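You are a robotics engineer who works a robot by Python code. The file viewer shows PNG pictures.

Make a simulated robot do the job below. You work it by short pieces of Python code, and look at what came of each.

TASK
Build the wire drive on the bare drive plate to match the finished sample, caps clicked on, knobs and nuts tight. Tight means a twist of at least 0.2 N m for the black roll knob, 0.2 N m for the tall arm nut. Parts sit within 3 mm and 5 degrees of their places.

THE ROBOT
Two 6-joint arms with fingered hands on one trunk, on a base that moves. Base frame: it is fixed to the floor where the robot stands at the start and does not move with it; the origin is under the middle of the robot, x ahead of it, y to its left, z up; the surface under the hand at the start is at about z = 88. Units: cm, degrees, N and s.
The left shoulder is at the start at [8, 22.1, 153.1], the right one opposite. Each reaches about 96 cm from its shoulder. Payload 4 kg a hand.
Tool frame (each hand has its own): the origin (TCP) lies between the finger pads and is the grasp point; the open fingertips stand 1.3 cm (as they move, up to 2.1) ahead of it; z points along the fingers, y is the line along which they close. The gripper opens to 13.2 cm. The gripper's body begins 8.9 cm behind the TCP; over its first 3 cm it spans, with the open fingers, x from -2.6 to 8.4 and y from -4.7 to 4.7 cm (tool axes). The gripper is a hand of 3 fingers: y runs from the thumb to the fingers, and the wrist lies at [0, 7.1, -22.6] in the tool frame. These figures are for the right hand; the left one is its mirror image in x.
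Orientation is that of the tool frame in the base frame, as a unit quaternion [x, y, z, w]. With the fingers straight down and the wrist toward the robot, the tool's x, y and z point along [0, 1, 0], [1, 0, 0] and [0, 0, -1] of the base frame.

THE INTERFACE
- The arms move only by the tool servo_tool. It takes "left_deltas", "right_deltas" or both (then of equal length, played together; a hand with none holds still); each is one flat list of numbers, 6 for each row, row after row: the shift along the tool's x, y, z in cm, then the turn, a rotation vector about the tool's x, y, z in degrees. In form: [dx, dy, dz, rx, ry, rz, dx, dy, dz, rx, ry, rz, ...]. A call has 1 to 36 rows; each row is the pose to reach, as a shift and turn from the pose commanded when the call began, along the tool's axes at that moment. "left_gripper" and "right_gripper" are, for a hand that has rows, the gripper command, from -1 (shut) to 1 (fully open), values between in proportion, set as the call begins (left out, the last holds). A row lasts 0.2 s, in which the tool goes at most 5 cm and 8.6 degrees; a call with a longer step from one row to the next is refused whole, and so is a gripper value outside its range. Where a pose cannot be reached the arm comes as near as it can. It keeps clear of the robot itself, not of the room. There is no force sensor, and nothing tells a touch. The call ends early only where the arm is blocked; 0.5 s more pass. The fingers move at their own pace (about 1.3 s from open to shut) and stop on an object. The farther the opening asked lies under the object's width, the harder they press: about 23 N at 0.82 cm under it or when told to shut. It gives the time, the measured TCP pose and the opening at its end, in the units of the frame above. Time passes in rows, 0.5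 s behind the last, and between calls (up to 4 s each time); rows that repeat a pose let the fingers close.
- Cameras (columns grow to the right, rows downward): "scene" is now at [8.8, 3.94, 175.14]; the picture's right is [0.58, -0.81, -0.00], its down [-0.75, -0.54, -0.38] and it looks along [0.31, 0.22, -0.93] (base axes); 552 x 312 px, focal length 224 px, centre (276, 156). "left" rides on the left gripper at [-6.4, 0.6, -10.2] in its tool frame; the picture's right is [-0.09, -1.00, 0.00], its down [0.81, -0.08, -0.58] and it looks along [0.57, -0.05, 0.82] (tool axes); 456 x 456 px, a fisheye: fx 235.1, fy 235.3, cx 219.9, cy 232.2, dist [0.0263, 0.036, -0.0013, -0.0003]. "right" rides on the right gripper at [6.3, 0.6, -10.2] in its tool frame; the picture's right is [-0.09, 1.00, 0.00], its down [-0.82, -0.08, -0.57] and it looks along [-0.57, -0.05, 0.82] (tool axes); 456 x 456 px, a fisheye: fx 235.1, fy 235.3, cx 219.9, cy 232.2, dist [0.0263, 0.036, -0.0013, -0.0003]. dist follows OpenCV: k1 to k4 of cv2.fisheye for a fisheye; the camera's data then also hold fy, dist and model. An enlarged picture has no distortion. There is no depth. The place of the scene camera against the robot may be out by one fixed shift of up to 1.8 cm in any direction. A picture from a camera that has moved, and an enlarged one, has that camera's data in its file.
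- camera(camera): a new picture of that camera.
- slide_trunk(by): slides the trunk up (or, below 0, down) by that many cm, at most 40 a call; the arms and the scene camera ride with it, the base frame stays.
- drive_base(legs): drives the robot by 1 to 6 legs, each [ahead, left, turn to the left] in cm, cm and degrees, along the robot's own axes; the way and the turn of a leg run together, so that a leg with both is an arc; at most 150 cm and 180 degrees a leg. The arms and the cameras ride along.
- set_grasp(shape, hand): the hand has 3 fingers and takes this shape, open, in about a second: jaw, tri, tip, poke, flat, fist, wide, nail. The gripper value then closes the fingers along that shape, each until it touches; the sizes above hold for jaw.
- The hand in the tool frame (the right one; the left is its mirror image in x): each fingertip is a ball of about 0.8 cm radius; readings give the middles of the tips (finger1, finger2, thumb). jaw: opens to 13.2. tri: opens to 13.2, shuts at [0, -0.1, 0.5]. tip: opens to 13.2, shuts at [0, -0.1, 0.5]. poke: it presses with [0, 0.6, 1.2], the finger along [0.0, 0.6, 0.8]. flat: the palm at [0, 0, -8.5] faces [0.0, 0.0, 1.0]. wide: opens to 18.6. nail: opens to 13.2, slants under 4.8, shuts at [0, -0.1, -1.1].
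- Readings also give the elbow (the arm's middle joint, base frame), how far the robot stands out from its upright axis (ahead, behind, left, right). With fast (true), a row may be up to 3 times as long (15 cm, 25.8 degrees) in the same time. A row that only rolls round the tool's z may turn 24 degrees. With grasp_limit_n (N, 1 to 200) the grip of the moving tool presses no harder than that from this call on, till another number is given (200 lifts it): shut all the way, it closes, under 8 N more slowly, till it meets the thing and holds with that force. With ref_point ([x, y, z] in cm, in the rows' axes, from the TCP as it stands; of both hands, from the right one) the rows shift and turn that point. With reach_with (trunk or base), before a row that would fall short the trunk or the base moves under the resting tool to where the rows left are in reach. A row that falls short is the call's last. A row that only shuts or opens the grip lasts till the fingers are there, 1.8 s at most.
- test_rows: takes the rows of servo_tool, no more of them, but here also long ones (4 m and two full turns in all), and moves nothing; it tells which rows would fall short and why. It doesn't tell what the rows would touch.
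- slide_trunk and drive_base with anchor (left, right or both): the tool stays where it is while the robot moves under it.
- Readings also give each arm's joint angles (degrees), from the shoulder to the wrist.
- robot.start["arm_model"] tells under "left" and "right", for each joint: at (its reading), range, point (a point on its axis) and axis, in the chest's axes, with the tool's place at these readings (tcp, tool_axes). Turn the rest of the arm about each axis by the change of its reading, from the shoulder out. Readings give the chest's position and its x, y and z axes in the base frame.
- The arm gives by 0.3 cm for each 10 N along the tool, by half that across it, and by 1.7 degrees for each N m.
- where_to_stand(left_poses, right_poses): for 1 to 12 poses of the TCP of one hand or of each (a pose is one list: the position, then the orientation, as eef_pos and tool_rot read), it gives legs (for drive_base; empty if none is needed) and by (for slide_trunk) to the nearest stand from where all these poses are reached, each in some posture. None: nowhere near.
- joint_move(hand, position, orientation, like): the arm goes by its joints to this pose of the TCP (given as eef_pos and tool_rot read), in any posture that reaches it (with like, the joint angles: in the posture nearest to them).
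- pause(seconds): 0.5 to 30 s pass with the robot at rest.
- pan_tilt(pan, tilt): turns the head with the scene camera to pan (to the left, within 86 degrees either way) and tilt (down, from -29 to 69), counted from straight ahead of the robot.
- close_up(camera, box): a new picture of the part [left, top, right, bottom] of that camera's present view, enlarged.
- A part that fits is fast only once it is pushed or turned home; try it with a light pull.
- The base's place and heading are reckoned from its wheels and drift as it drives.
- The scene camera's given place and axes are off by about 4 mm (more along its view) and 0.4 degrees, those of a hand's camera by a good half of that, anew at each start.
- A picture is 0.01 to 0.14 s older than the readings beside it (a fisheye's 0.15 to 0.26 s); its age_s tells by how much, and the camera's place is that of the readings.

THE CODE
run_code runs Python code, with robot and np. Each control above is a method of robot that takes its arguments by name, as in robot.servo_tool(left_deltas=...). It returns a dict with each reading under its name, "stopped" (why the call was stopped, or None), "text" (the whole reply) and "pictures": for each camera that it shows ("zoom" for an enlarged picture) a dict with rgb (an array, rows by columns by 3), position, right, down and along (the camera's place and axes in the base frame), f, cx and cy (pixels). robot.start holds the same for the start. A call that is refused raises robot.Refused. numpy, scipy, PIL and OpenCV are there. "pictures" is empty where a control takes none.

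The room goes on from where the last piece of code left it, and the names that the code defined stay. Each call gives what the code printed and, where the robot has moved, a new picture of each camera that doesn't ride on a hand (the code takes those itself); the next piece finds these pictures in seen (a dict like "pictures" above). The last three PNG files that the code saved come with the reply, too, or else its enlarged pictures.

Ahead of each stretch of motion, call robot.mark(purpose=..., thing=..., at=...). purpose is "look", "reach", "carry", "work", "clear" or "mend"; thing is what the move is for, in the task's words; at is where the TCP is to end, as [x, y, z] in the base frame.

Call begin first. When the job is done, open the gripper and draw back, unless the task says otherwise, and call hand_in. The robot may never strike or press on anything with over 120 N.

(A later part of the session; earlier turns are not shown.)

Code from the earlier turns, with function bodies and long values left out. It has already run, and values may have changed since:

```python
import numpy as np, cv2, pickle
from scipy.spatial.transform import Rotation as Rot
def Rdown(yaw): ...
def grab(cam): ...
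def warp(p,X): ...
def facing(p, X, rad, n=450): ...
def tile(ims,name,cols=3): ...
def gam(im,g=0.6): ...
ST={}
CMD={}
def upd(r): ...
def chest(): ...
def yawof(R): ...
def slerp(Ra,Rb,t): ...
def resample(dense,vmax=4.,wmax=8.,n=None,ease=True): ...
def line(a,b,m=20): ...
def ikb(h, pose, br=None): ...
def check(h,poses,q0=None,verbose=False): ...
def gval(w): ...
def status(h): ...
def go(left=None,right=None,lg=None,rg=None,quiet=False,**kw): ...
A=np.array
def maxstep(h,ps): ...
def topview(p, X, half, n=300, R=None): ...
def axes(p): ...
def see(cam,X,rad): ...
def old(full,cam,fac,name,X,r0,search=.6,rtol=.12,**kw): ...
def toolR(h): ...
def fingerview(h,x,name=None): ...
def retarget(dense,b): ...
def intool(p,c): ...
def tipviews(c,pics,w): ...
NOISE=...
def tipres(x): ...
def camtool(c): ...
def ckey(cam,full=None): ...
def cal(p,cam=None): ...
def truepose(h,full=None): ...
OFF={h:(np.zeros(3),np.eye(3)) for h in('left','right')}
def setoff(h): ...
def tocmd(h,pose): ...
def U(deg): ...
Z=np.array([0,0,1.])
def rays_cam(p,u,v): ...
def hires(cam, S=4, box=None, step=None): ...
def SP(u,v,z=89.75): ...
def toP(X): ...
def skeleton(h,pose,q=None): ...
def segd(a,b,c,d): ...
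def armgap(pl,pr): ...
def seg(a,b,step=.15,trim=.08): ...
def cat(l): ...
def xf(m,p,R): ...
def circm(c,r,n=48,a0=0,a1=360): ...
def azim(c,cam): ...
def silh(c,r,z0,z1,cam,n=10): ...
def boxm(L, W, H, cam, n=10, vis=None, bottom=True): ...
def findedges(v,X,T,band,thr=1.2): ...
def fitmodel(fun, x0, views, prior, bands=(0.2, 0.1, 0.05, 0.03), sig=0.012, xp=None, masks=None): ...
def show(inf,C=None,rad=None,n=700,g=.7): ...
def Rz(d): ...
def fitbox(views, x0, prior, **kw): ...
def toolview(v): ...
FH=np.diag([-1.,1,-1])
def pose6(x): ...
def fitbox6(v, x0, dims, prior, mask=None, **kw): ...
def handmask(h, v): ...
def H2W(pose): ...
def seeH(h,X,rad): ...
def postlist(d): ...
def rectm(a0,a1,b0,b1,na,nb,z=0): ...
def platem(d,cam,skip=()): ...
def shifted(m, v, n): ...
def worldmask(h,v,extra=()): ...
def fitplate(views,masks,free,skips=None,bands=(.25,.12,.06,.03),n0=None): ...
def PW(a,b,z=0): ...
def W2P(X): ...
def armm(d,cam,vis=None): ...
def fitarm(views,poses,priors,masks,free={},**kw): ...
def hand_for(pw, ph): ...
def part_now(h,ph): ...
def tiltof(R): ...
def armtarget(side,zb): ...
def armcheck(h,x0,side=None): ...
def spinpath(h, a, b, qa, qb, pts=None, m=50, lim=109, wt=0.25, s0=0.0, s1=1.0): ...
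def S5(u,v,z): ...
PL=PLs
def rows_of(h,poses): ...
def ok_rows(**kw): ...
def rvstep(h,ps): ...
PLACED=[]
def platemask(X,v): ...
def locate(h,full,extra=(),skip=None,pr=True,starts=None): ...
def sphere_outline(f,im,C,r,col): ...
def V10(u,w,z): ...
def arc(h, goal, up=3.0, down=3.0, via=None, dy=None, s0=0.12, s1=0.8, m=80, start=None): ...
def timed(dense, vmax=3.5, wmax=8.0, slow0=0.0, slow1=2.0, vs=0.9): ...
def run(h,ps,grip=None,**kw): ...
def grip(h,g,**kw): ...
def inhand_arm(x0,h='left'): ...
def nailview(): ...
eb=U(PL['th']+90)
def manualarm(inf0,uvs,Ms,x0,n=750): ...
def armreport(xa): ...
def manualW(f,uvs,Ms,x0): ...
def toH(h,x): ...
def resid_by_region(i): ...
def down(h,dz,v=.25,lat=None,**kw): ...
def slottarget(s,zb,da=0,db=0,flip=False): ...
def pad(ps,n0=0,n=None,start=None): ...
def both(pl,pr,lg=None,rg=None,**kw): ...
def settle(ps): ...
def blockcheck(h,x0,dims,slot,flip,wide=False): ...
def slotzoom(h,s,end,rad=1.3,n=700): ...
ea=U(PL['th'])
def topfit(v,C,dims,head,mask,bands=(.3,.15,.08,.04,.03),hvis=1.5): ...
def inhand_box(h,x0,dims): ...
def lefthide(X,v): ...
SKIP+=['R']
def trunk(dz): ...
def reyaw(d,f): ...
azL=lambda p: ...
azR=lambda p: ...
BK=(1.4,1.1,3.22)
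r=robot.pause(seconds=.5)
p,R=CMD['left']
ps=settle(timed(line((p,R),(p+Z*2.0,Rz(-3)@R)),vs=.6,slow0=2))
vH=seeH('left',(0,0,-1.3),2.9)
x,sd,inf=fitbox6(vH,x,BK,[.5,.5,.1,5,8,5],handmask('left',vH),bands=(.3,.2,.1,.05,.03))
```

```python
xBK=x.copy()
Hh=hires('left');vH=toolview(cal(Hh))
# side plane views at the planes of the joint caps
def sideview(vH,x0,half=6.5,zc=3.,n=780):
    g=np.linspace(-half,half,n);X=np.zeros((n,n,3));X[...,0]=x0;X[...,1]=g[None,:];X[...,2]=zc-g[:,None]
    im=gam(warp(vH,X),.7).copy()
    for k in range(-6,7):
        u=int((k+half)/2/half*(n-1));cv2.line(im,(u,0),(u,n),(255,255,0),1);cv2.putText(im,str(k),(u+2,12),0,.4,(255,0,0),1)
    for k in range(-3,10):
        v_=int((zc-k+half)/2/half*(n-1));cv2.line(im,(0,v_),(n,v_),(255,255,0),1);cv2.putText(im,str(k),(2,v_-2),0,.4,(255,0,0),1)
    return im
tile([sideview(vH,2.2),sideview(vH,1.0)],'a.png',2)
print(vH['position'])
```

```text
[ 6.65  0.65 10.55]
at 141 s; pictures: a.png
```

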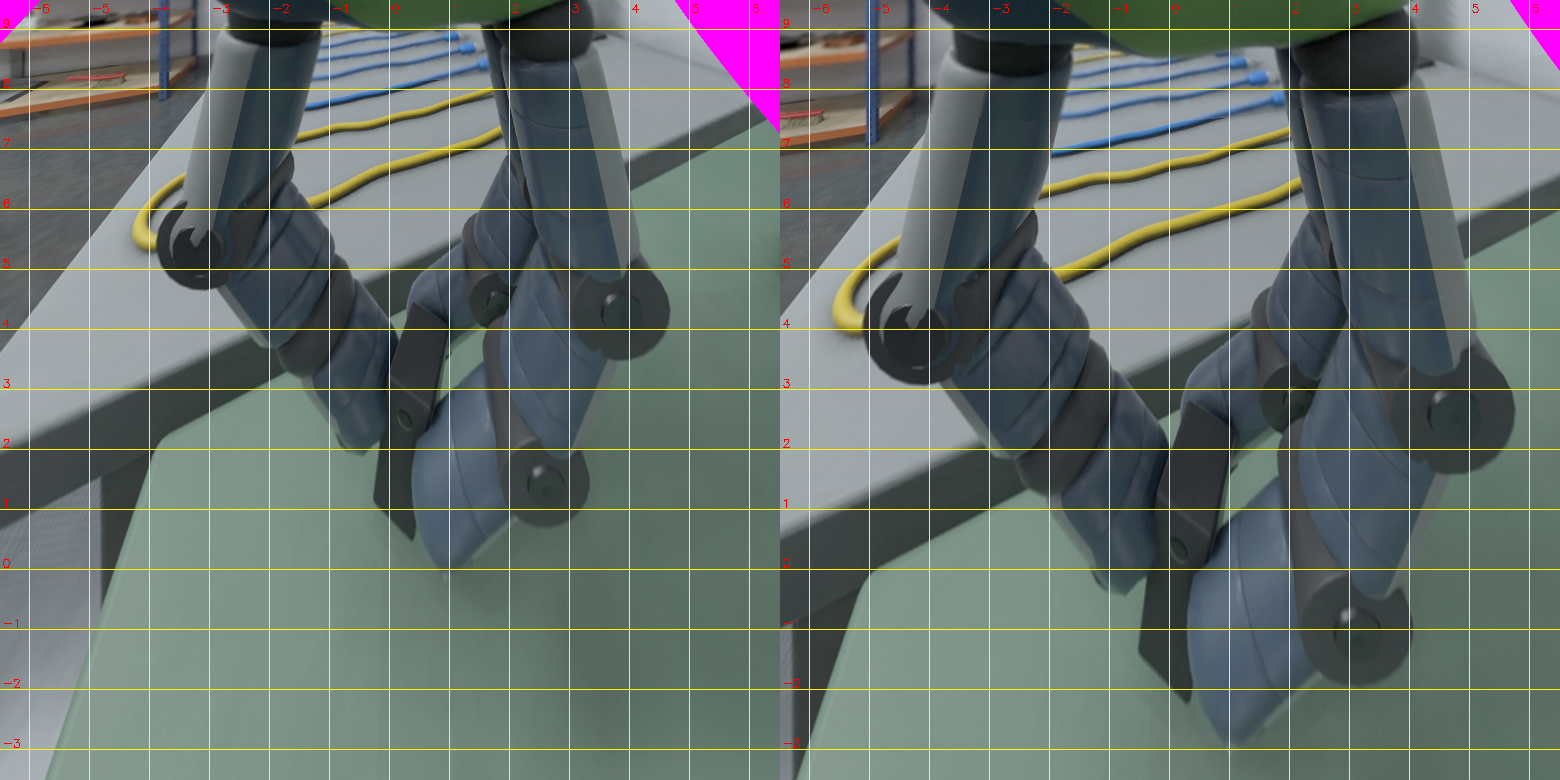

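```python
src='''
def fingerpts(T,slant=(35,50)):
    # T: tips in the tool frame -> sample spheres in frame H
    out=[]
    for i,t in enumerate(np.array(T,float)@FH):
        s=-1 if i==2 else 1;a=np.radians(slant[i==2]+max(0,abs(t[1])-1)*4)
        j2=t+np.array([0,s*np.cos(a),np.sin(a)])*2.3
        j1=np.array([t[0],s*(max(3.9,abs(j2[1])+.6)+(.3 if i==2 else 0)),4.2])
        out+=[np.r_[t+(j2-t)*u,.8+.1*u] for u in np.linspace(0,1,6)]
        out+=[np.r_[j2+[dx,0,0],.78] for dx in(-.3,.3)]
        out+=[np.r_[j2+(j1-j2)*u,.92+(.1 if i==2 else 0)] for u in np.linspace(0,1,7)]
        out+=[np.r_[t+np.array([0,s*.1,-.95]),.15]]
    return np.array(out)
OBS={}
def obs0():
    for n,(a,b,r,h) in postlist(PL).items():
        if n[:3]!='pin' or n=='pinion': OBS[n]=('c',a,b,r,0,h)
    OBS['apinL']=('c',-3.3,1.72,.395,0,3.35);OBS['apinR']=('c',3.3,1.85,.395,0,3.35)
    OBS['armL']=('b',-10.2,-1.85,.55,3.05,0,1.03);OBS['armR']=('b',1.85,10.2,.65,3.05,0,1.03)
    OBS['green']=('b',-9.15,-6.05,-.55,.55,0,2.3);OBS['brass']=('b',6.4,8.8,-.55,.55,0,2.3)
    OBS['plate']=('b',-11.5,11.5,-7.2,4.8,-1,0)
def sdf(o,Y):
    if o[0]=='c': d=np.stack([np.hypot(Y[:,0]-o[1],Y[:,1]-o[2])-o[3],np.abs(Y[:,2]-(o[4]+o[5])/2)-(o[5]-o[4])/2],1)
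    else: d=np.stack([np.abs(Y[:,k]-(o[1+2*k]+o[2+2*k])/2)-(o[2+2*k]-o[1+2*k])/2 for k in range(3)],1)
    return np.linalg.norm(np.maximum(d,0),axis=1)+np.minimum(d.max(1),0)
def jawtips(w,z=.5): return [[-1.2,w/2+.8,z],[1.2,w/2+.8,z],[0,-w/2-.9,z-.1]]
def room(pose,T,skip=(),n=4,F=None):
    F=fingerpts(T) if F is None else F;p,R=H2W(pose);Y=W2P(p+F[:,:3]@R.T)
    return sorted([(round(float((sdf(o,Y)-F[:,3]).min()),2),k) for k,o in OBS.items() if k not in skip])[:n]
'''
open('lib24.py','w').write(src);exec(src);obs0()
ph=pose6(xBK)
for flip in(False,True):
    for zb in(.4,0,-.5,-.8):
        g=hand_for(slottarget('C',zb,flip=flip),ph)
        if 150<yawof(g[1])<270: print(flip,zb,np.round(W2P(g[0]),2),round(yawof(g[1]),1),room(g,ST['left_fingertips']),room(g,jawtips(1.6)),ikb('left',g).round())
```

```text
True 0.4 [-0.15  0.39  3.24] 222.7 [(0.16, 'rollR'), (0.79, 'pinion'), (1.28, 'armR'), (1.34, 'apinL')] [(-0.15, 'rollR'), (0.67, 'pinion'), (1.1, 'armL'), (1.25, 'apinL')] [-39.  -8.   0.  97. -33. -87. -99.]
True 0 [-0.15  0.39  2.84] 222.7 [(0.03, 'rollR'), (0.47, 'pinion'), (0.97, 'armR'), (1.18, 'armL')] [(-0.34, 'rollR'), (0.38, 'pinion'), (0.84, 'armL'), (1.14, 'plate')] [-39.  -7.   0.  96. -33. -86. -98.]
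True -0.5 [-0.15  0.39  2.34] 222.7 [(0.02, 'rollR'), (0.11, 'pinion'), (0.55, 'armR'), (0.83, 'plate')] [(-0.34, 'rollR'), (0.02, 'pinion'), (0.51, 'armL'), (0.64, 'plate')] [-39.  -7.   0.  95. -33. -86. -98.]
True -0.8 [-0.15  0.39  2.04] 222.7 [(-0.03, 'pinion'), (-0.0, 'rollR'), (0.34, 'armR'), (0.53, 'plate')] [(-0.34, 'rollR'), (-0.23, 'pinion'), (0.34, 'plate'), (0.38, 'armL')] [-39.  -7.   0.  95. -33. -85. -98.]
at 141 s; pictures: none, as the robot has not moved
```

```python
OFF['left']=(A([.08,-.12,.22]),np.eye(3))
goal=tocmd('left',hand_for(slottarget('C',.6,flip=True),ph))
c0=CMD['left'];best=None
for via in ([(18,37.8,95.3),(31,30,96.8)],[(18,37.8,95.3),(33,32,96.8)]):
    d=arc('left',goal,up=0,down=4.6,dy=-140,via=via)
    r0=360.6-azL(c0[0]);r1=yawof(goal[1])-azL(goal[0]);E0=Rdown(yawof(c0[1])).T@c0[1];E1=Rdown(yawof(goal[1])).T@goal[1]
    n=len(d);d2=[]
    for i,(p,R) in enumerate(d):
        t=min(1,i/(n-1)/.92);d2.append((p,Rdown(azL(p)+r1+(r0-r1)*(1-t)**1.6)@slerp(E0,E1,np.clip((t-.4)/.6,0,1))))
    d2[0]=c0;d2[-1]=goal
    ps=settle(timed(d2,vmax=3.2,wmax=7.5,slow0=.5,slow1=1.5,vs=.8));m,Q=check('left',ps);print(len(ps),m,maxstep('left',ps))
    if m>.8 and ok_rows(left=ps[:36]): best=ps;break
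for p,R in best[::2]: print(np.round(p,1),round(yawof(R)),np.round(W2P(p),1))
print(min(room(q,ST['left_fingertips'])[0] for q in best),armgap(best[-1],CMD['right']))
run('left',best)
Hh,x,ph,i1,i2=blockcheck('left',xBK,BK,'C',True)
tile([show(i1,g=.7),show(i2,rad=3.2,g=.5)],'a.png',2)
```

```text
26 1.074383893108731 (np.float64(3.14), np.float64(7.37))
[17.3 38.4 93.3] 358 [-38.   -4.7   3.7]
[19.2 37.1 95.2] 346 [-36.1  -3.5   5.6]
[22.  35.4 95.8] 331 [-33.6  -1.5   6.2]
[25.  33.6 96.1] 317 [-30.8   0.6   6.5]
[28.3 31.5 96.5] 302 [-27.6   3.    6.9]
[31.  28.5 96.8] 287 [-23.7   4.3   7.2]
[32.1 24.4 96.9] 272 [-19.6   3.9   7.3]
[33.  20.1 97. ] 258 [-15.2   3.1   7.4]
[34.  15.1 97.2] 243 [-10.2   2.2   7.6]
[35.2  9.1 97.3] 229 [-4.2  1.1  7.7]
[36.   5.2 95.6] 223 [-0.3  0.4  6. ]
[36.   5.2 93.6] 223 [-0.3  0.4  4. ]
[36.   5.2 92.8] 223 [-0.3  0.4  3.2]
(0.25, 'rollR') (np.float64(13.5), 3, 8)
left t 146.6 pos [36.05  5.13 92.99] yaw 222.9 err [ 0.02 -0.09  0.17] rot err [-0.14  0.09  0.24] w 0.35 q [-39, -8, 0, 96, -33, -86, -98] chest z 158.53
   rows 26 tips [[-1.13, 1.05, 0.48], [1.22, 0.82, 0.3], [0.02, -0.93, 0.42]]
left cam err [ 0.06 -0.09  0.19  0.03  0.12  0.01] sd [0.01 0.02 0.01 0.06 0.05 0.03] n 240 222 inl 0.91
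left true-cmd [0.14 0.04 0.4 ] [-0.23  0.18  0.18]
in hand [ -0.03   0.39   0.3  -22.06  -5.07  -0.25] 
bottom [-0.22  0.03  0.76] top [-0.11  0.2   3.97] yaw err -1.33
at 147 s; pictures: scene, a.png
```

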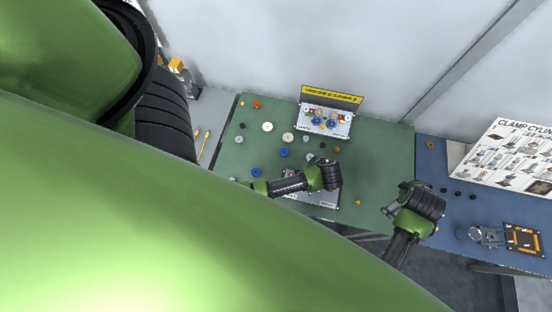

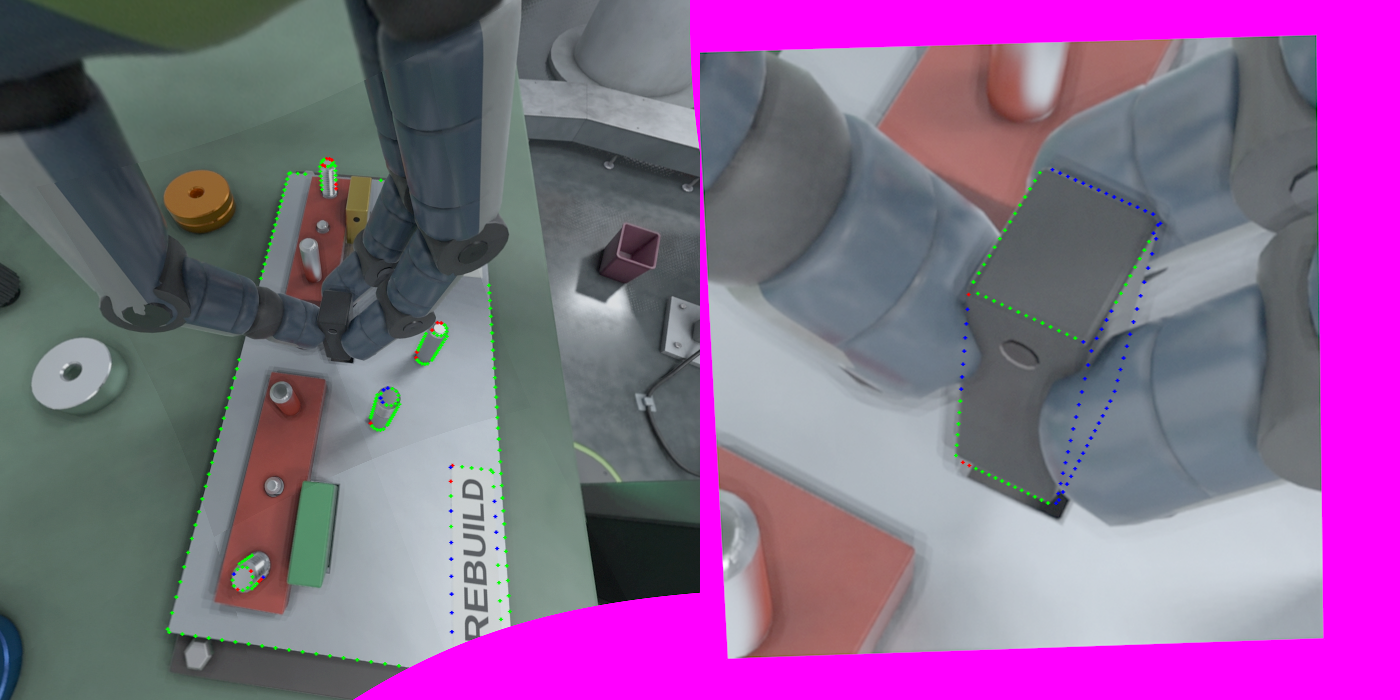

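```python
Hr=hires('right');ir=locate('right',Hr,mask=lefthide)
vr=see('right',PW(0,0,1.8),3.2);vl=see('left',PW(0,0,1.8),3.0)
p,R=part_now('left',ph)
def x6(p,R):
    hdg=np.degrees(np.arctan2(R[1,0],R[0,0]));rv=np.degrees(Rot.from_matrix(R@Rz(-hdg)).as_rotvec());return np.r_[p,hdg+rv[2],rv[0],rv[1]]
xw=x6(p,R);vis=boxm(*BK,R.T@(vr['position']-p))[1];M=xf(boxm(*BK,None,14,vis)[0],p,R)
tile([show(ir,g=.7),show(dict(v=vr,X=M[0],e=0*M[0][:,0],w=lefthide(M[0],vr)*1.),C=PW(0,0,1.8),rad=3,g=.6)],'a.png',2)
```

```text
right cam err [ 0.19 -0.03 -0.19 -0.14 -0.01  0.09] sd [0.06 0.04 0.08 0.1  0.1  0.07] n 148 147 inl 0.85
at 147 s; pictures: a.png
```

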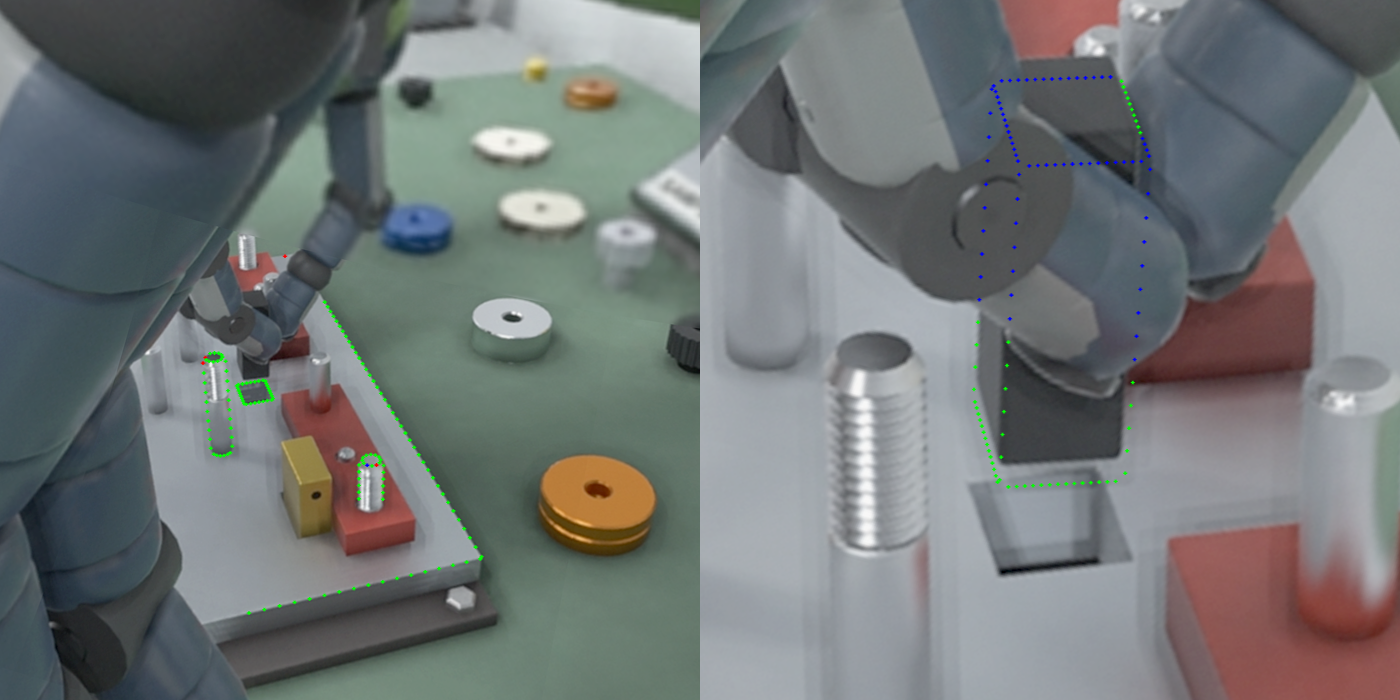

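```python
def fit2(xw,dims,views,masks,bands=(.12,.06,.03),pri=(.3,.3,.3,3,3,3,.02,.02,.03)):
    p,R=pose6(xw);vis=[boxm(*dims,R.T@(v['position']-p))[1] for v in views]
    return fitmodel(lambda x,k:xf(boxm(*x[6:9],None,14,vis[k])[0],*pose6(x[:6])),np.r_[xw,dims],views,pri,bands=bands,masks=masks)
u=vl['position']-p;u/=np.linalg.norm(u);xw2=xw.copy();xw2[:3]+=u*.19
def mr(X):
    Y=W2P(X);return (Y[:,2]<1.6)|((Y[:,2]>3.9)&((Y[:,0]<-.75)|(Y[:,1]>.65))&(Y[:,1]>-.1))
x2,sd,inf=fit2(xw2,BK,[vl,vr],[worldmask('left',vl),mr]);print(x2,sd)
p2,R2=pose6(x2[:6]);print('bottom',W2P(p2-R2[:,2]*x2[8]),'top',W2P(p2),'head',x2[3]%180-PL['th']%180)
tile([show(inf[0],rad=2.6,g=.6),show(inf[1],C=PW(0,0,1.8),rad=3,g=.6)],'a.png',2)
```

```text
[ 35.9    5.07  93.7  110.98   2.72   3.43   1.4    1.09   3.23] [0.01 0.01 0.01 0.55 0.25 0.21 0.01 0.01 0.01]
bottom [-0.4   0.06  0.88] top [-0.19  0.18  4.1 ] head -0.7774515761276035
at 147 s; pictures: a.png
```

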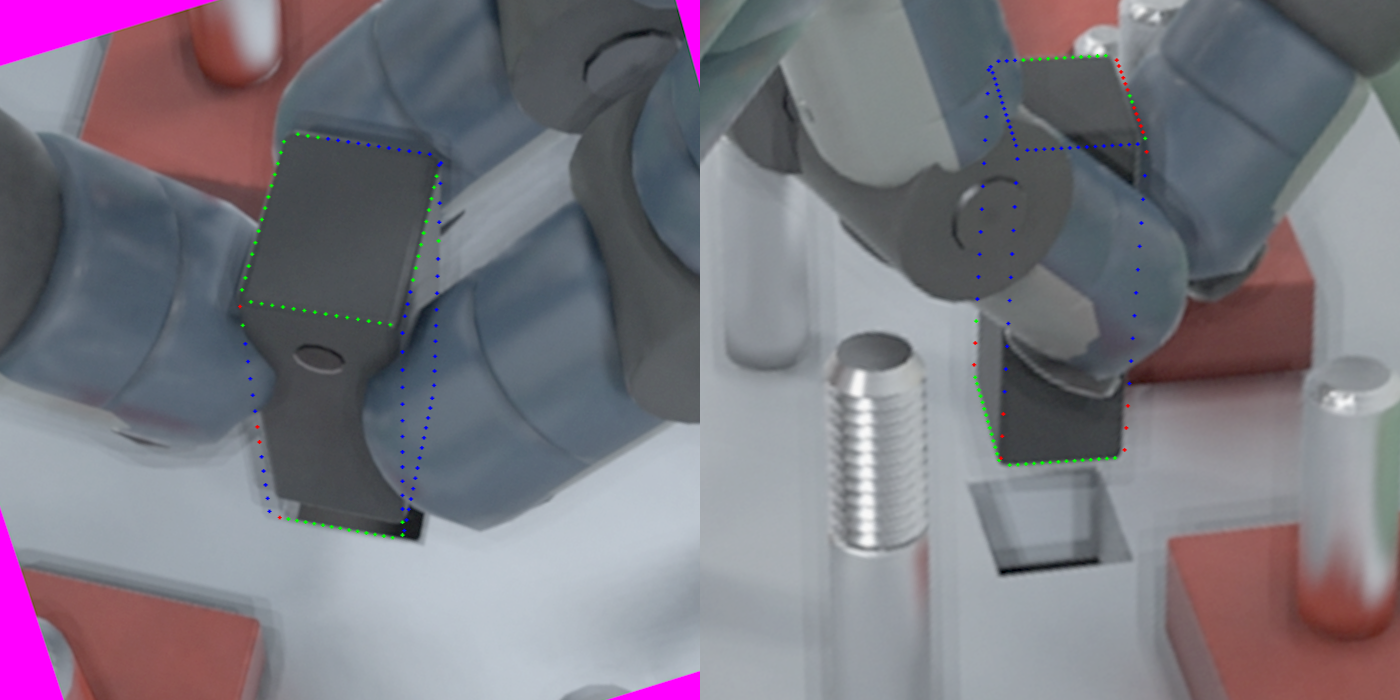

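```python
def mlb(X): return worldmask('left',vl)(X)
c_=p-R[:,2]*2.4;u=vl['position']-c_;u/=np.linalg.norm(u);xw2=xw.copy();xw2[:3]+=u*.19
x2,sd,inf=fit2(xw2,(1.37,1.07,3.18),[vl,vr],[mlb,mr],bands=(.05,.04,.03));print(x2,sd)
p2,R2=pose6(x2[:6]);print('bottom',W2P(p2-R2[:,2]*x2[8]),'top',W2P(p2),'head',x2[3]%180-PL['th']%180)
tile([show(inf[0],rad=2.6,g=.6),show(inf[1],C=PW(0,0,1.8),rad=3,g=.6)],'a.png',2)
```

```text
[ 35.89   5.07  93.73 109.93   0.65   2.97   1.38   1.06   3.2 ] [0.01 0.01 0.01 0.55 0.27 0.19 0.01 0.01 0.01]
bottom [-0.29  0.04  0.93] top [-0.19  0.18  4.13] head -1.831754631401182
at 147 s; pictures: a.png
```

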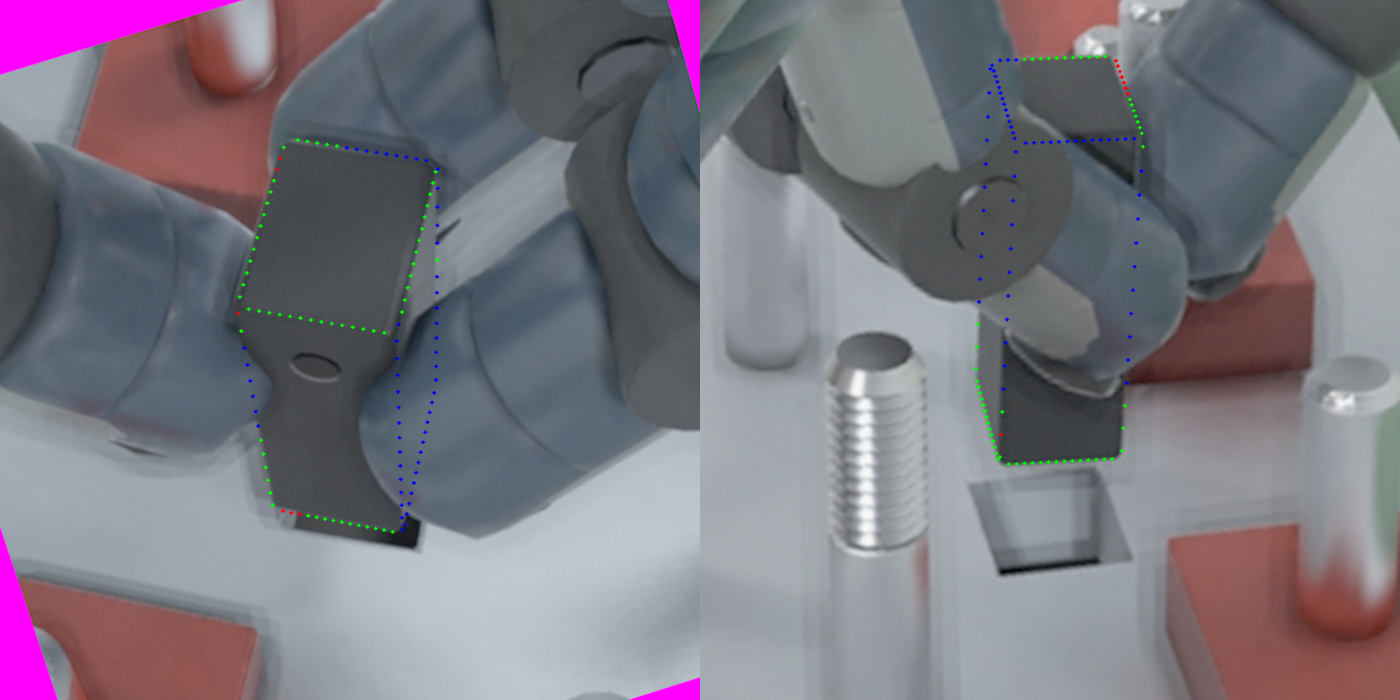

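```python
pH,RH=H2W(truepose('left'));ph2=(RH.T@(p2-pH),RH.T@R2);print(x6(*ph2))
goal=tocmd('left',hand_for((PW(0,0,3.2+.25),Rz(PL['th']+180-.3)),ph2))
print(room(hand_for((PW(0,0,3.2+.25),Rz(PL['th']+180)),ph2),ST['left_fingertips']),yawof(goal[1]))
ps=settle(resample(line(CMD['left'],goal),n=4));run('left',ps)
def two(ph2,dims,mr,bands=(.1,.05,.03)):
    Hh=hires('left');C=np.array([[a*dims[0]/2,b*dims[1]/2,c] for a in(-1,1) for b in(-1,1) for c in(0,-dims[2])])@ph2[1].T+ph2[0]
    locate('left',Hh,[(C.min(0)-.08,C.max(0)+.08)]);setoff('left')
    p,R=part_now('left',ph2);vl=see('left',p-R[:,2]*1.7,3.0);vr=see('right',p-R[:,2]*1.9,3.0)
    x2,sd,inf=fit2(x6(p,R),dims,[vl,vr],[worldmask('left',vl),mr],bands=bands,pri=(.2,.2,.2,2,2,2,.005,.005,.005))
    p2,R2=pose6(x2[:6]);print('pred bottom',W2P(p-R[:,2]*dims[2]),'bottom',W2P(p2-R2[:,2]*x2[8]),'top',W2P(p2),'head',x2[3]%180-PL['th']%180)
    tile([show(inf[0],rad=2.6,g=.6),show(inf[1],rad=2.6,g=.6)],'a.png',2);return p2,R2,vl,vr
def mr(X):
    Y=W2P(X);return (Y[:,2]<Y[:,2].min()+.7)|((Y[:,2]>Y[:,2].max()-.15)&((Y[:,0]<-.6)|(Y[:,1]>.5))&(Y[:,1]>-.1))
BK2=(1.38,1.06,3.2)
p2,R2,vl,vr=two(ph2,BK2,mr,bands=(.06,.04,.03))
```

```text
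[  0.07   0.4    0.46 -22.62  -5.44   0.17]
[(-0.03, 'rollR'), (0.55, 'pinion'), (1.02, 'armR'), (1.14, 'apinL')] 223.91408600078526
left t 147.8 pos [35.91  5.05 92.35] yaw 223.7 err [-0.05  0.07  0.19] rot err [ 0.28  0.21 -0.27] w 0.35 q [-40, -9, 0, 96, -35, -85, -94] chest z 158.53
   rows 6 tips [[-1.13, 1.05, 0.48], [1.22, 0.82, 0.3], [0.02, -0.93, 0.42]]
left cam err [ 0.01 -0.04  0.26  0.04  0.07 -0.02] sd [0.01 0.01 0.01 0.05 0.06 0.03] n 229 219 inl 0.87
left true-cmd [0.03 0.09 0.34] [ 0.14  0.27 -0.32]
pred bottom [-0.11 -0.09  0.19] bottom [-0.16 -0.13  0.24] top [-0.12 -0.1   3.44] head -0.436133592575942
at 148 s; pictures: scene, a.png
```

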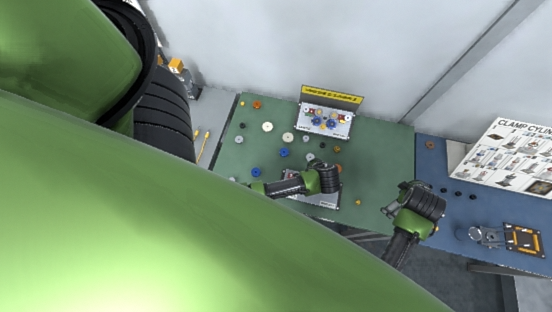

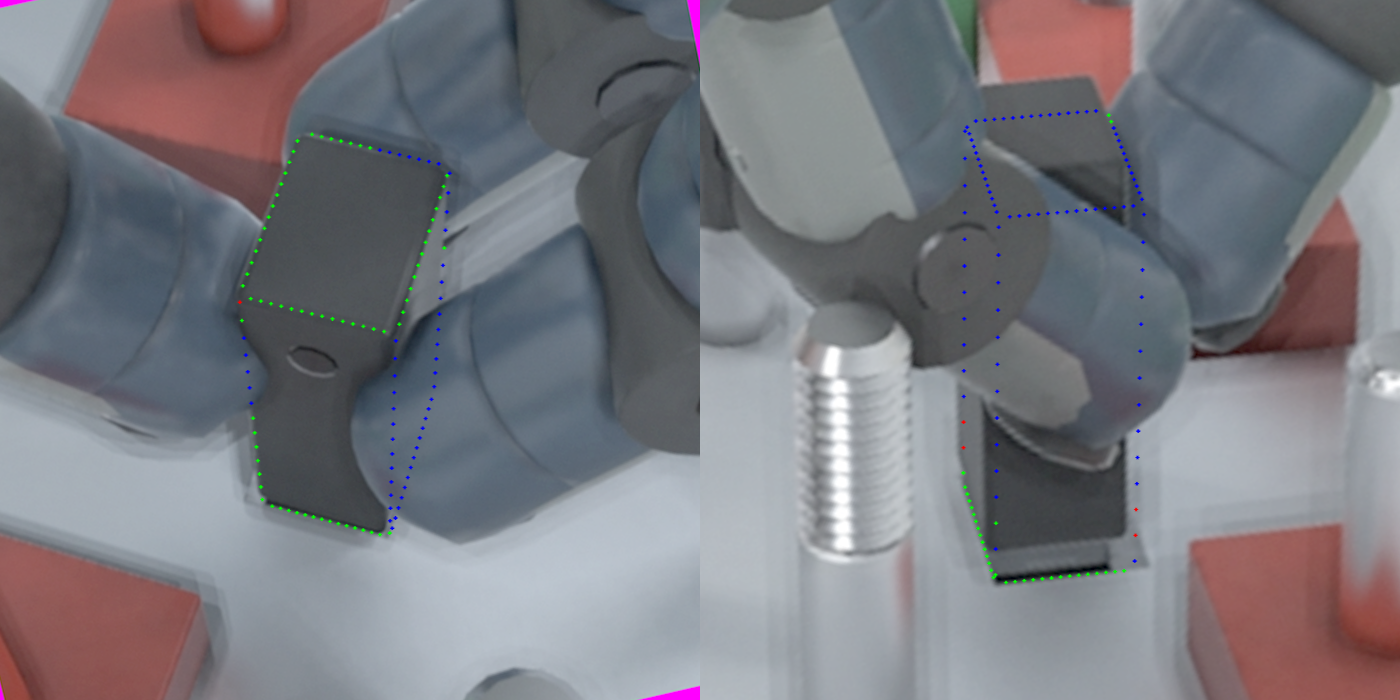

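```python
def keep(cam,Href):
    # the camera has not moved since Href: carry its fixed pose over to the new readings
    p=grab(cam);k=ckey(cam);t=cal(Href);NOISE.pop(k,None);c=cal(p,cam)
    if k==(cam,)+tuple(np.round(Href['raw'][0],2)): NOISE[k]=np.r_[t['position']-c['position'],Rot.from_matrix(axes(t)@axes(c).T).as_rotvec()];return
    NOISE[k]=np.r_[t['position']-c['position'],Rot.from_matrix(axes(t)@axes(c).T).as_rotvec()]
keep('right',Hr)
def two2(ph2,dims,mr,bands=(.06,.04,.03)):
    p,R=part_now('left',ph2);vl=see('left',p-R[:,2]*1.7,3.0);vr=see('right',p-R[:,2]*1.9,3.0)
    x2,sd,inf=fit2(x6(p,R),dims,[vl,vr],[worldmask('left',vl),mr],bands=bands,pri=(.2,.2,.2,2,2,2,.005,.005,.005))
    p2,R2=pose6(x2[:6]);print('pred bottom',W2P(p-R[:,2]*dims[2]),'bottom',W2P(p2-R2[:,2]*x2[8]),'top',W2P(p2),'head',x2[3]%180-PL['th']%180)
    ims=[]
    S=xf(rectm(-PL['Cha'],PL['Cha'],-PL['Chb'],PL['Chb'],8,7),PW(0,0,0),Rz(PL['th']))[0]
    for i in inf:
        j=dict(i);j['X']=np.r_[i['X'],S];j['e']=np.r_[i['e'],np.ones(len(S))];j['w']=np.r_[i['w'],np.ones(len(S))];ims.append(show(j,rad=2.4,g=.6))
    tile(ims,'a.png',2);return p2,R2,vl,vr
p2,R2,vl,vr=two2(ph2,BK2,mr)
```

```text
pred bottom [-0.11 -0.09  0.19] bottom [-0.15 -0.08  0.19] top [-0.1  -0.09  3.4 ] head -0.30683389592000765
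at 148 s; pictures: a.png
```

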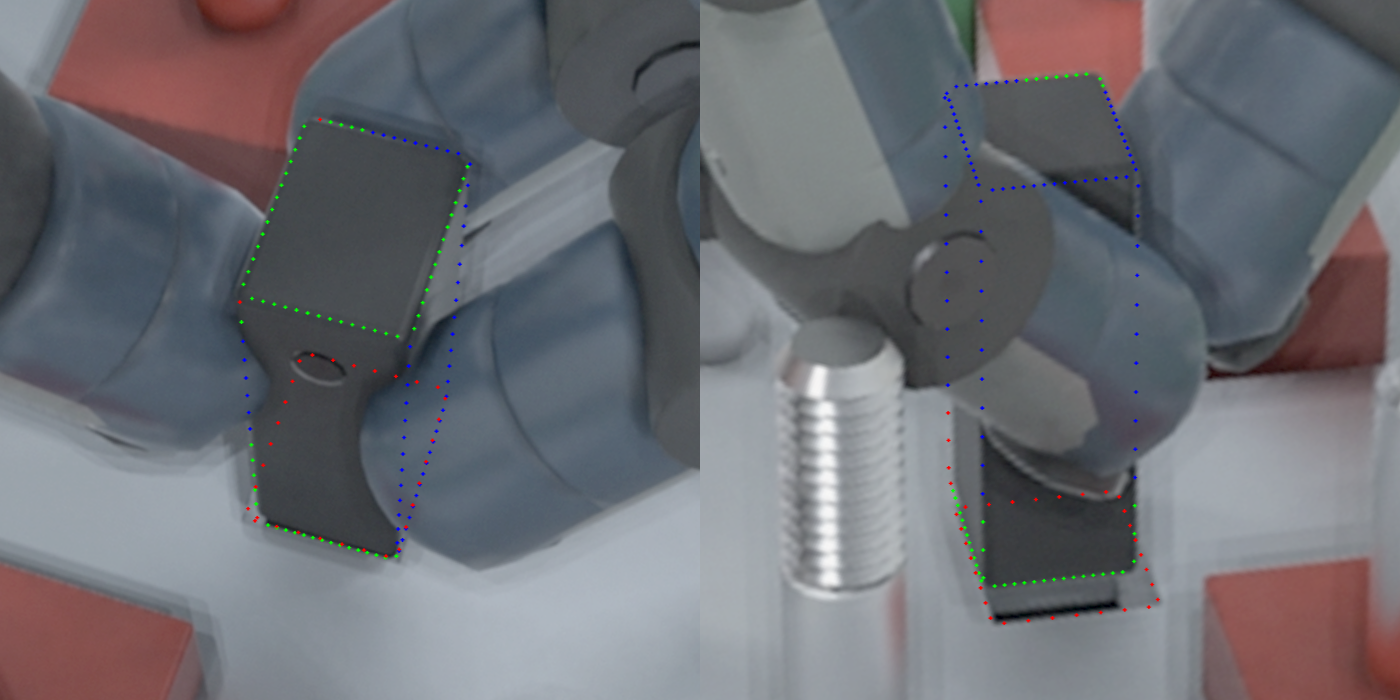

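```python
p,R=CMD['left'];g=(p+ea*.13+eb*.08-Z*.06,R)
run('left',[g,g,g])
def meas2(ph2,dims,mr):
    Hh=hires('left');C=np.array([[a*dims[0]/2,b*dims[1]/2,c] for a in(-1,1) for b in(-1,1) for c in(0,-dims[2])])@ph2[1].T+ph2[0]
    locate('left',Hh,[(C.min(0)-.08,C.max(0)+.08)]);setoff('left');keep('right',Hr)
    return two2(ph2,dims,mr)
p2,R2,vl,vr=meas2(ph2,BK2,mr)
```

```text
left t 148.6 pos [36.19  4.92 92.26] yaw 223.7 err [0.11 0.04 0.16] rot err [ 0.17  0.25 -0.27] w 0.35 q [-40, -9, 0, 96, -35, -85, -94] chest z 158.53
   rows 3 tips [[-1.13, 1.05, 0.48], [1.22, 0.82, 0.3], [0.02, -0.93, 0.42]]
left cam err [ 0.06 -0.05  0.16 -0.01  0.04  0.06] sd [0.01 0.01 0.01 0.05 0.05 0.03] n 230 219 inl 0.91
left true-cmd [0.02 0.14 0.24] [ 0.16  0.28 -0.29]
pred bottom [-0.03  0.    0.02] bottom [-0.08  0.02  0.02] top [-0.02  0.    3.22] head -0.3798884479972173
at 149 s; pictures: scene, a.png
```

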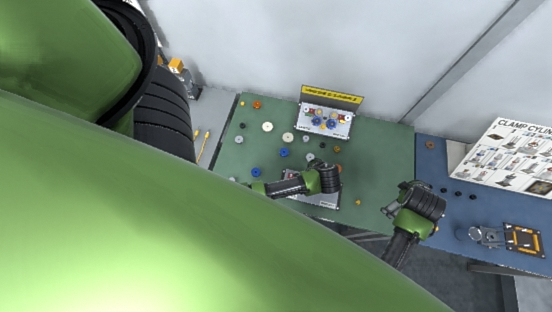

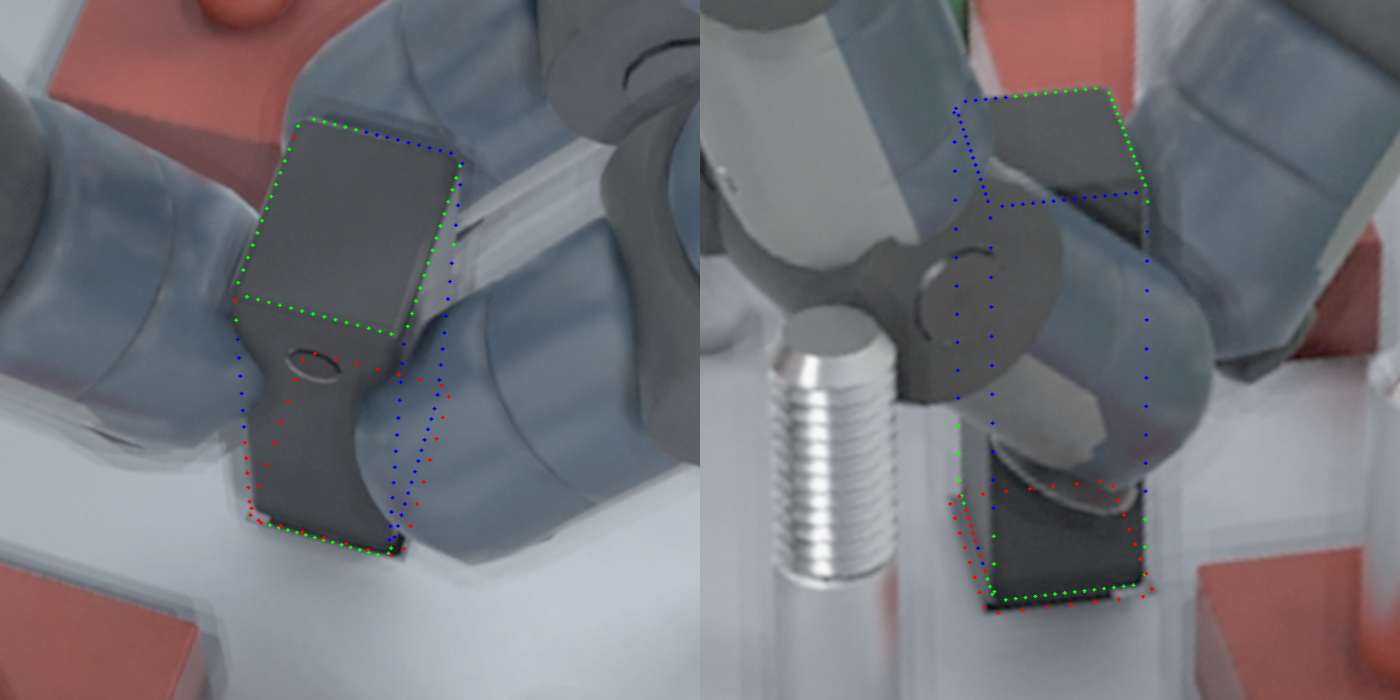

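```python
p,R=CMD['left'];p=p+ea*.015
run('left',[(p-Z*d,R) for d in(.12,.25,.38,.5,.55,.55)])
p2,R2,vl,vr=meas2(ph2,BK2,lambda X:(W2P(X)[:,2]>W2P(X)[:,2].max()-.15)&(W2P(X)[:,1]>-.1)&((W2P(X)[:,0]<-.6)|(W2P(X)[:,1]>.45)))
```

```text
left t 150.0 pos [36.01  4.94 91.64] yaw 223.7 err [-0.07  0.07  0.09] rot err [ 0.17  0.25 -0.27] w 0.35 q [-40, -8, 0, 95, -35, -84, -93] chest z 158.53
   rows 6 tips [[-1.13, 1.05, 0.48], [1.22, 0.82, 0.3], [0.02, -0.93, 0.42]]
left cam err [-0.06 -0.04  0.12  0.08 -0.02 -0.07] sd [0.01 0.01 0.01 0.05 0.05 0.03] n 228 220 inl 0.88
left true-cmd [0.01 0.08 0.32] [ 0.12  0.3  -0.28]
pred bottom [ 0.04 -0.03 -0.44] bottom [ 0.11  0.01 -0.41] top [ 0.05 -0.03  2.78] head -0.47237345251855345
at 150 s; pictures: scene, a.png
```

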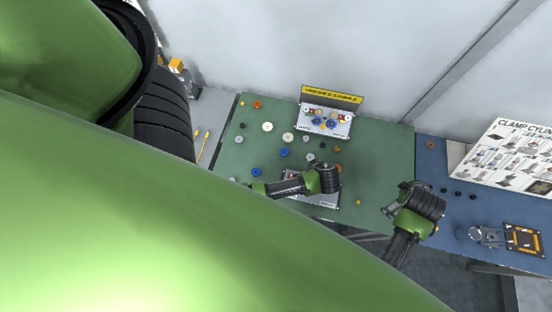

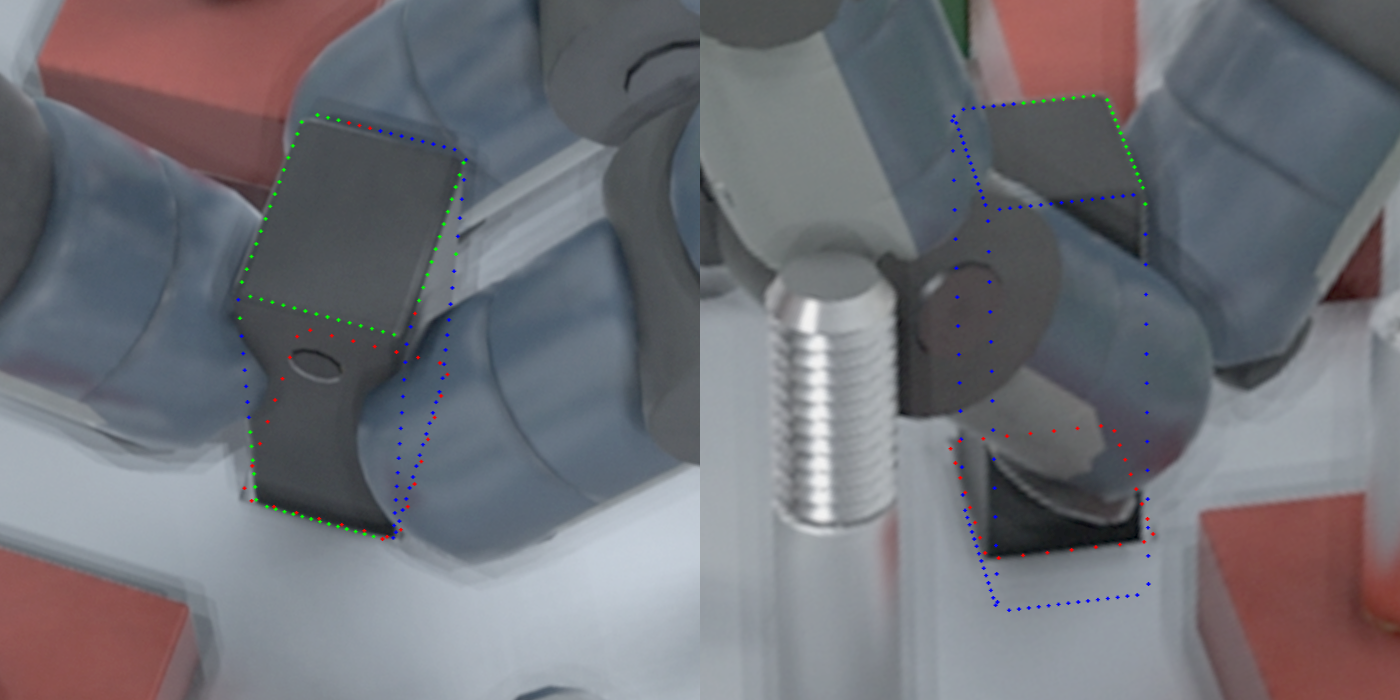

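```python
robot.mark(purpose='clear',thing='black guide',at=list(CMD['left'][0]+Z*5))
p,R=CMD['left']
go(left=[(p,R),(p+Z*.05-ea*.03,R),(p+Z*.15-ea*.06,R),(p+Z*.3-ea*.08,R),(p+Z*.3-ea*.08,R)],lg=gval(1.4))
print(ST['left_fingertips'])
grab('left');keep('right',Hr)
a=see('left',PW(0,0,1.5),3);b=see('right',PW(0,0,1.5),3)
M=xf(boxm(*BK2,Rz(PL['th']).T@(b['position']-PW(0,0,2.2)),14,bottom=False)[0],PW(0,0,2.2),Rz(PL['th']))[0]
tile([gam(facing(a,PW(0,0,1.5),2.8,700),.6),show(dict(v=b,X=M,e=0*M[:,0],w=1+0*M[:,0]),rad=2.8,g=.6)],'a.png',2)
```

```text
left t 152.2 pos [36.    4.86 91.99] yaw 223.6 err [-0.05 -0.09  0.14] rot err [ 0.17  0.25 -0.38] w 1.31 q [-40, -9, 0, 96, -35, -84, -93] chest z 158.53
[[-1.2, 1.46, 0.47], [1.17, 1.62, 0.46], [0.02, -1.41, 0.39]]
at 152 s; pictures: scene, a.png
```

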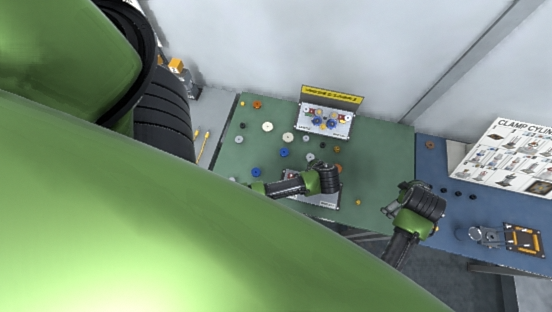

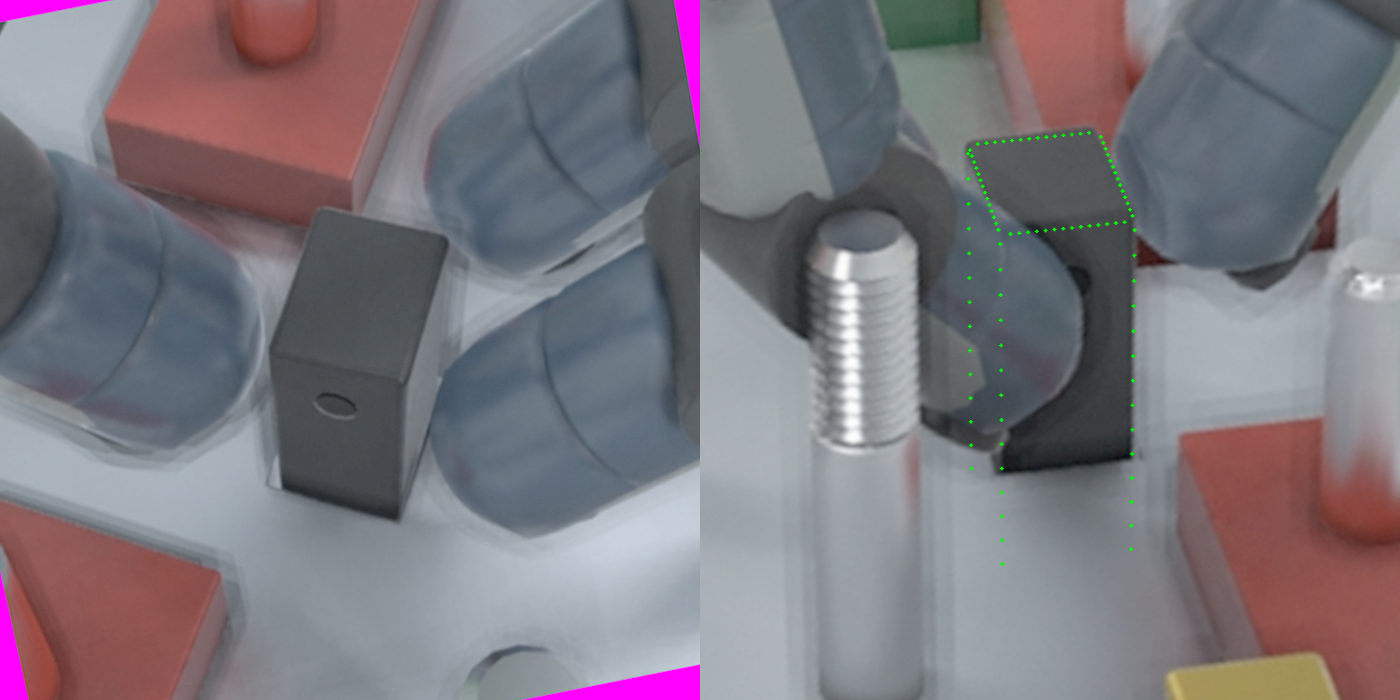

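```python
PLACED.append(((-.8,-.65,-.05),(.8,.65,2.25)));SKIP+=['C'];OBS['black']=('b',-.7,.7,-.55,.55,0,2.25)
p,R=CMD['left']
run('left',[(p+Z*z,R) for z in(.6,1.6,2.8,3.8)])
GA=A([49.17,25.45,0]);robot.mark(purpose='reach',thing='white gear',at=list(GA+Z*89.5))
OFF['left']=(A([0.,0,.2]),np.eye(3))
goal=tocmd('left',(GA+Z*91.9,Rdown(255)))
ps=settle(timed(arc('left',goal,up=0,down=2.5,via=[CMD['left'][0]+A([3,4,1.2])]),slow1=1.));print(len(ps),check('left',ps)[0])
run('left',ps,gval(6.6))
Hh=hires('left');setoff('left')
v=cal(Hh);im,_,_=topview(v,GA+Z*88.9,4,800)
tile([gam(im,1.2),cv2.resize(gam(Hh,.8),(800,800),interpolation=cv2.INTER_AREA)],'a.png',2)
```

```text
left t 153.5 pos [36.01  4.97 95.79] yaw 223.7 err [-0.04  0.02  0.14] rot err [ 0.17  0.25 -0.27] w 1.43 q [-40, -9, 0, 102, -35, -89, -97] chest z 158.53
   rows 4 tips [[-1.2, 1.46, 0.47], [1.17, 1.42, 0.56], [0.06, -1.62, 0.41]]
13 25.230240728801704
left t 156.3 pos [49.19 25.4  91.81] yaw 254.8 err [ 0.02 -0.05  0.11] rot err [ 0.01  0.11 -0.17] w 6.51 q [-5, 3, 0, 82, -40, -80, -94] chest z 158.53
   rows 13 tips [[-1.23, 4.05, 0.51], [1.19, 4.06, 0.54], [-0.06, -4.21, 0.35]]
left true-cmd [-0.04 -0.07  0.1 ] [-0.   -0.09 -0.17]
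at 156 s; pictures: scene, a.png
```

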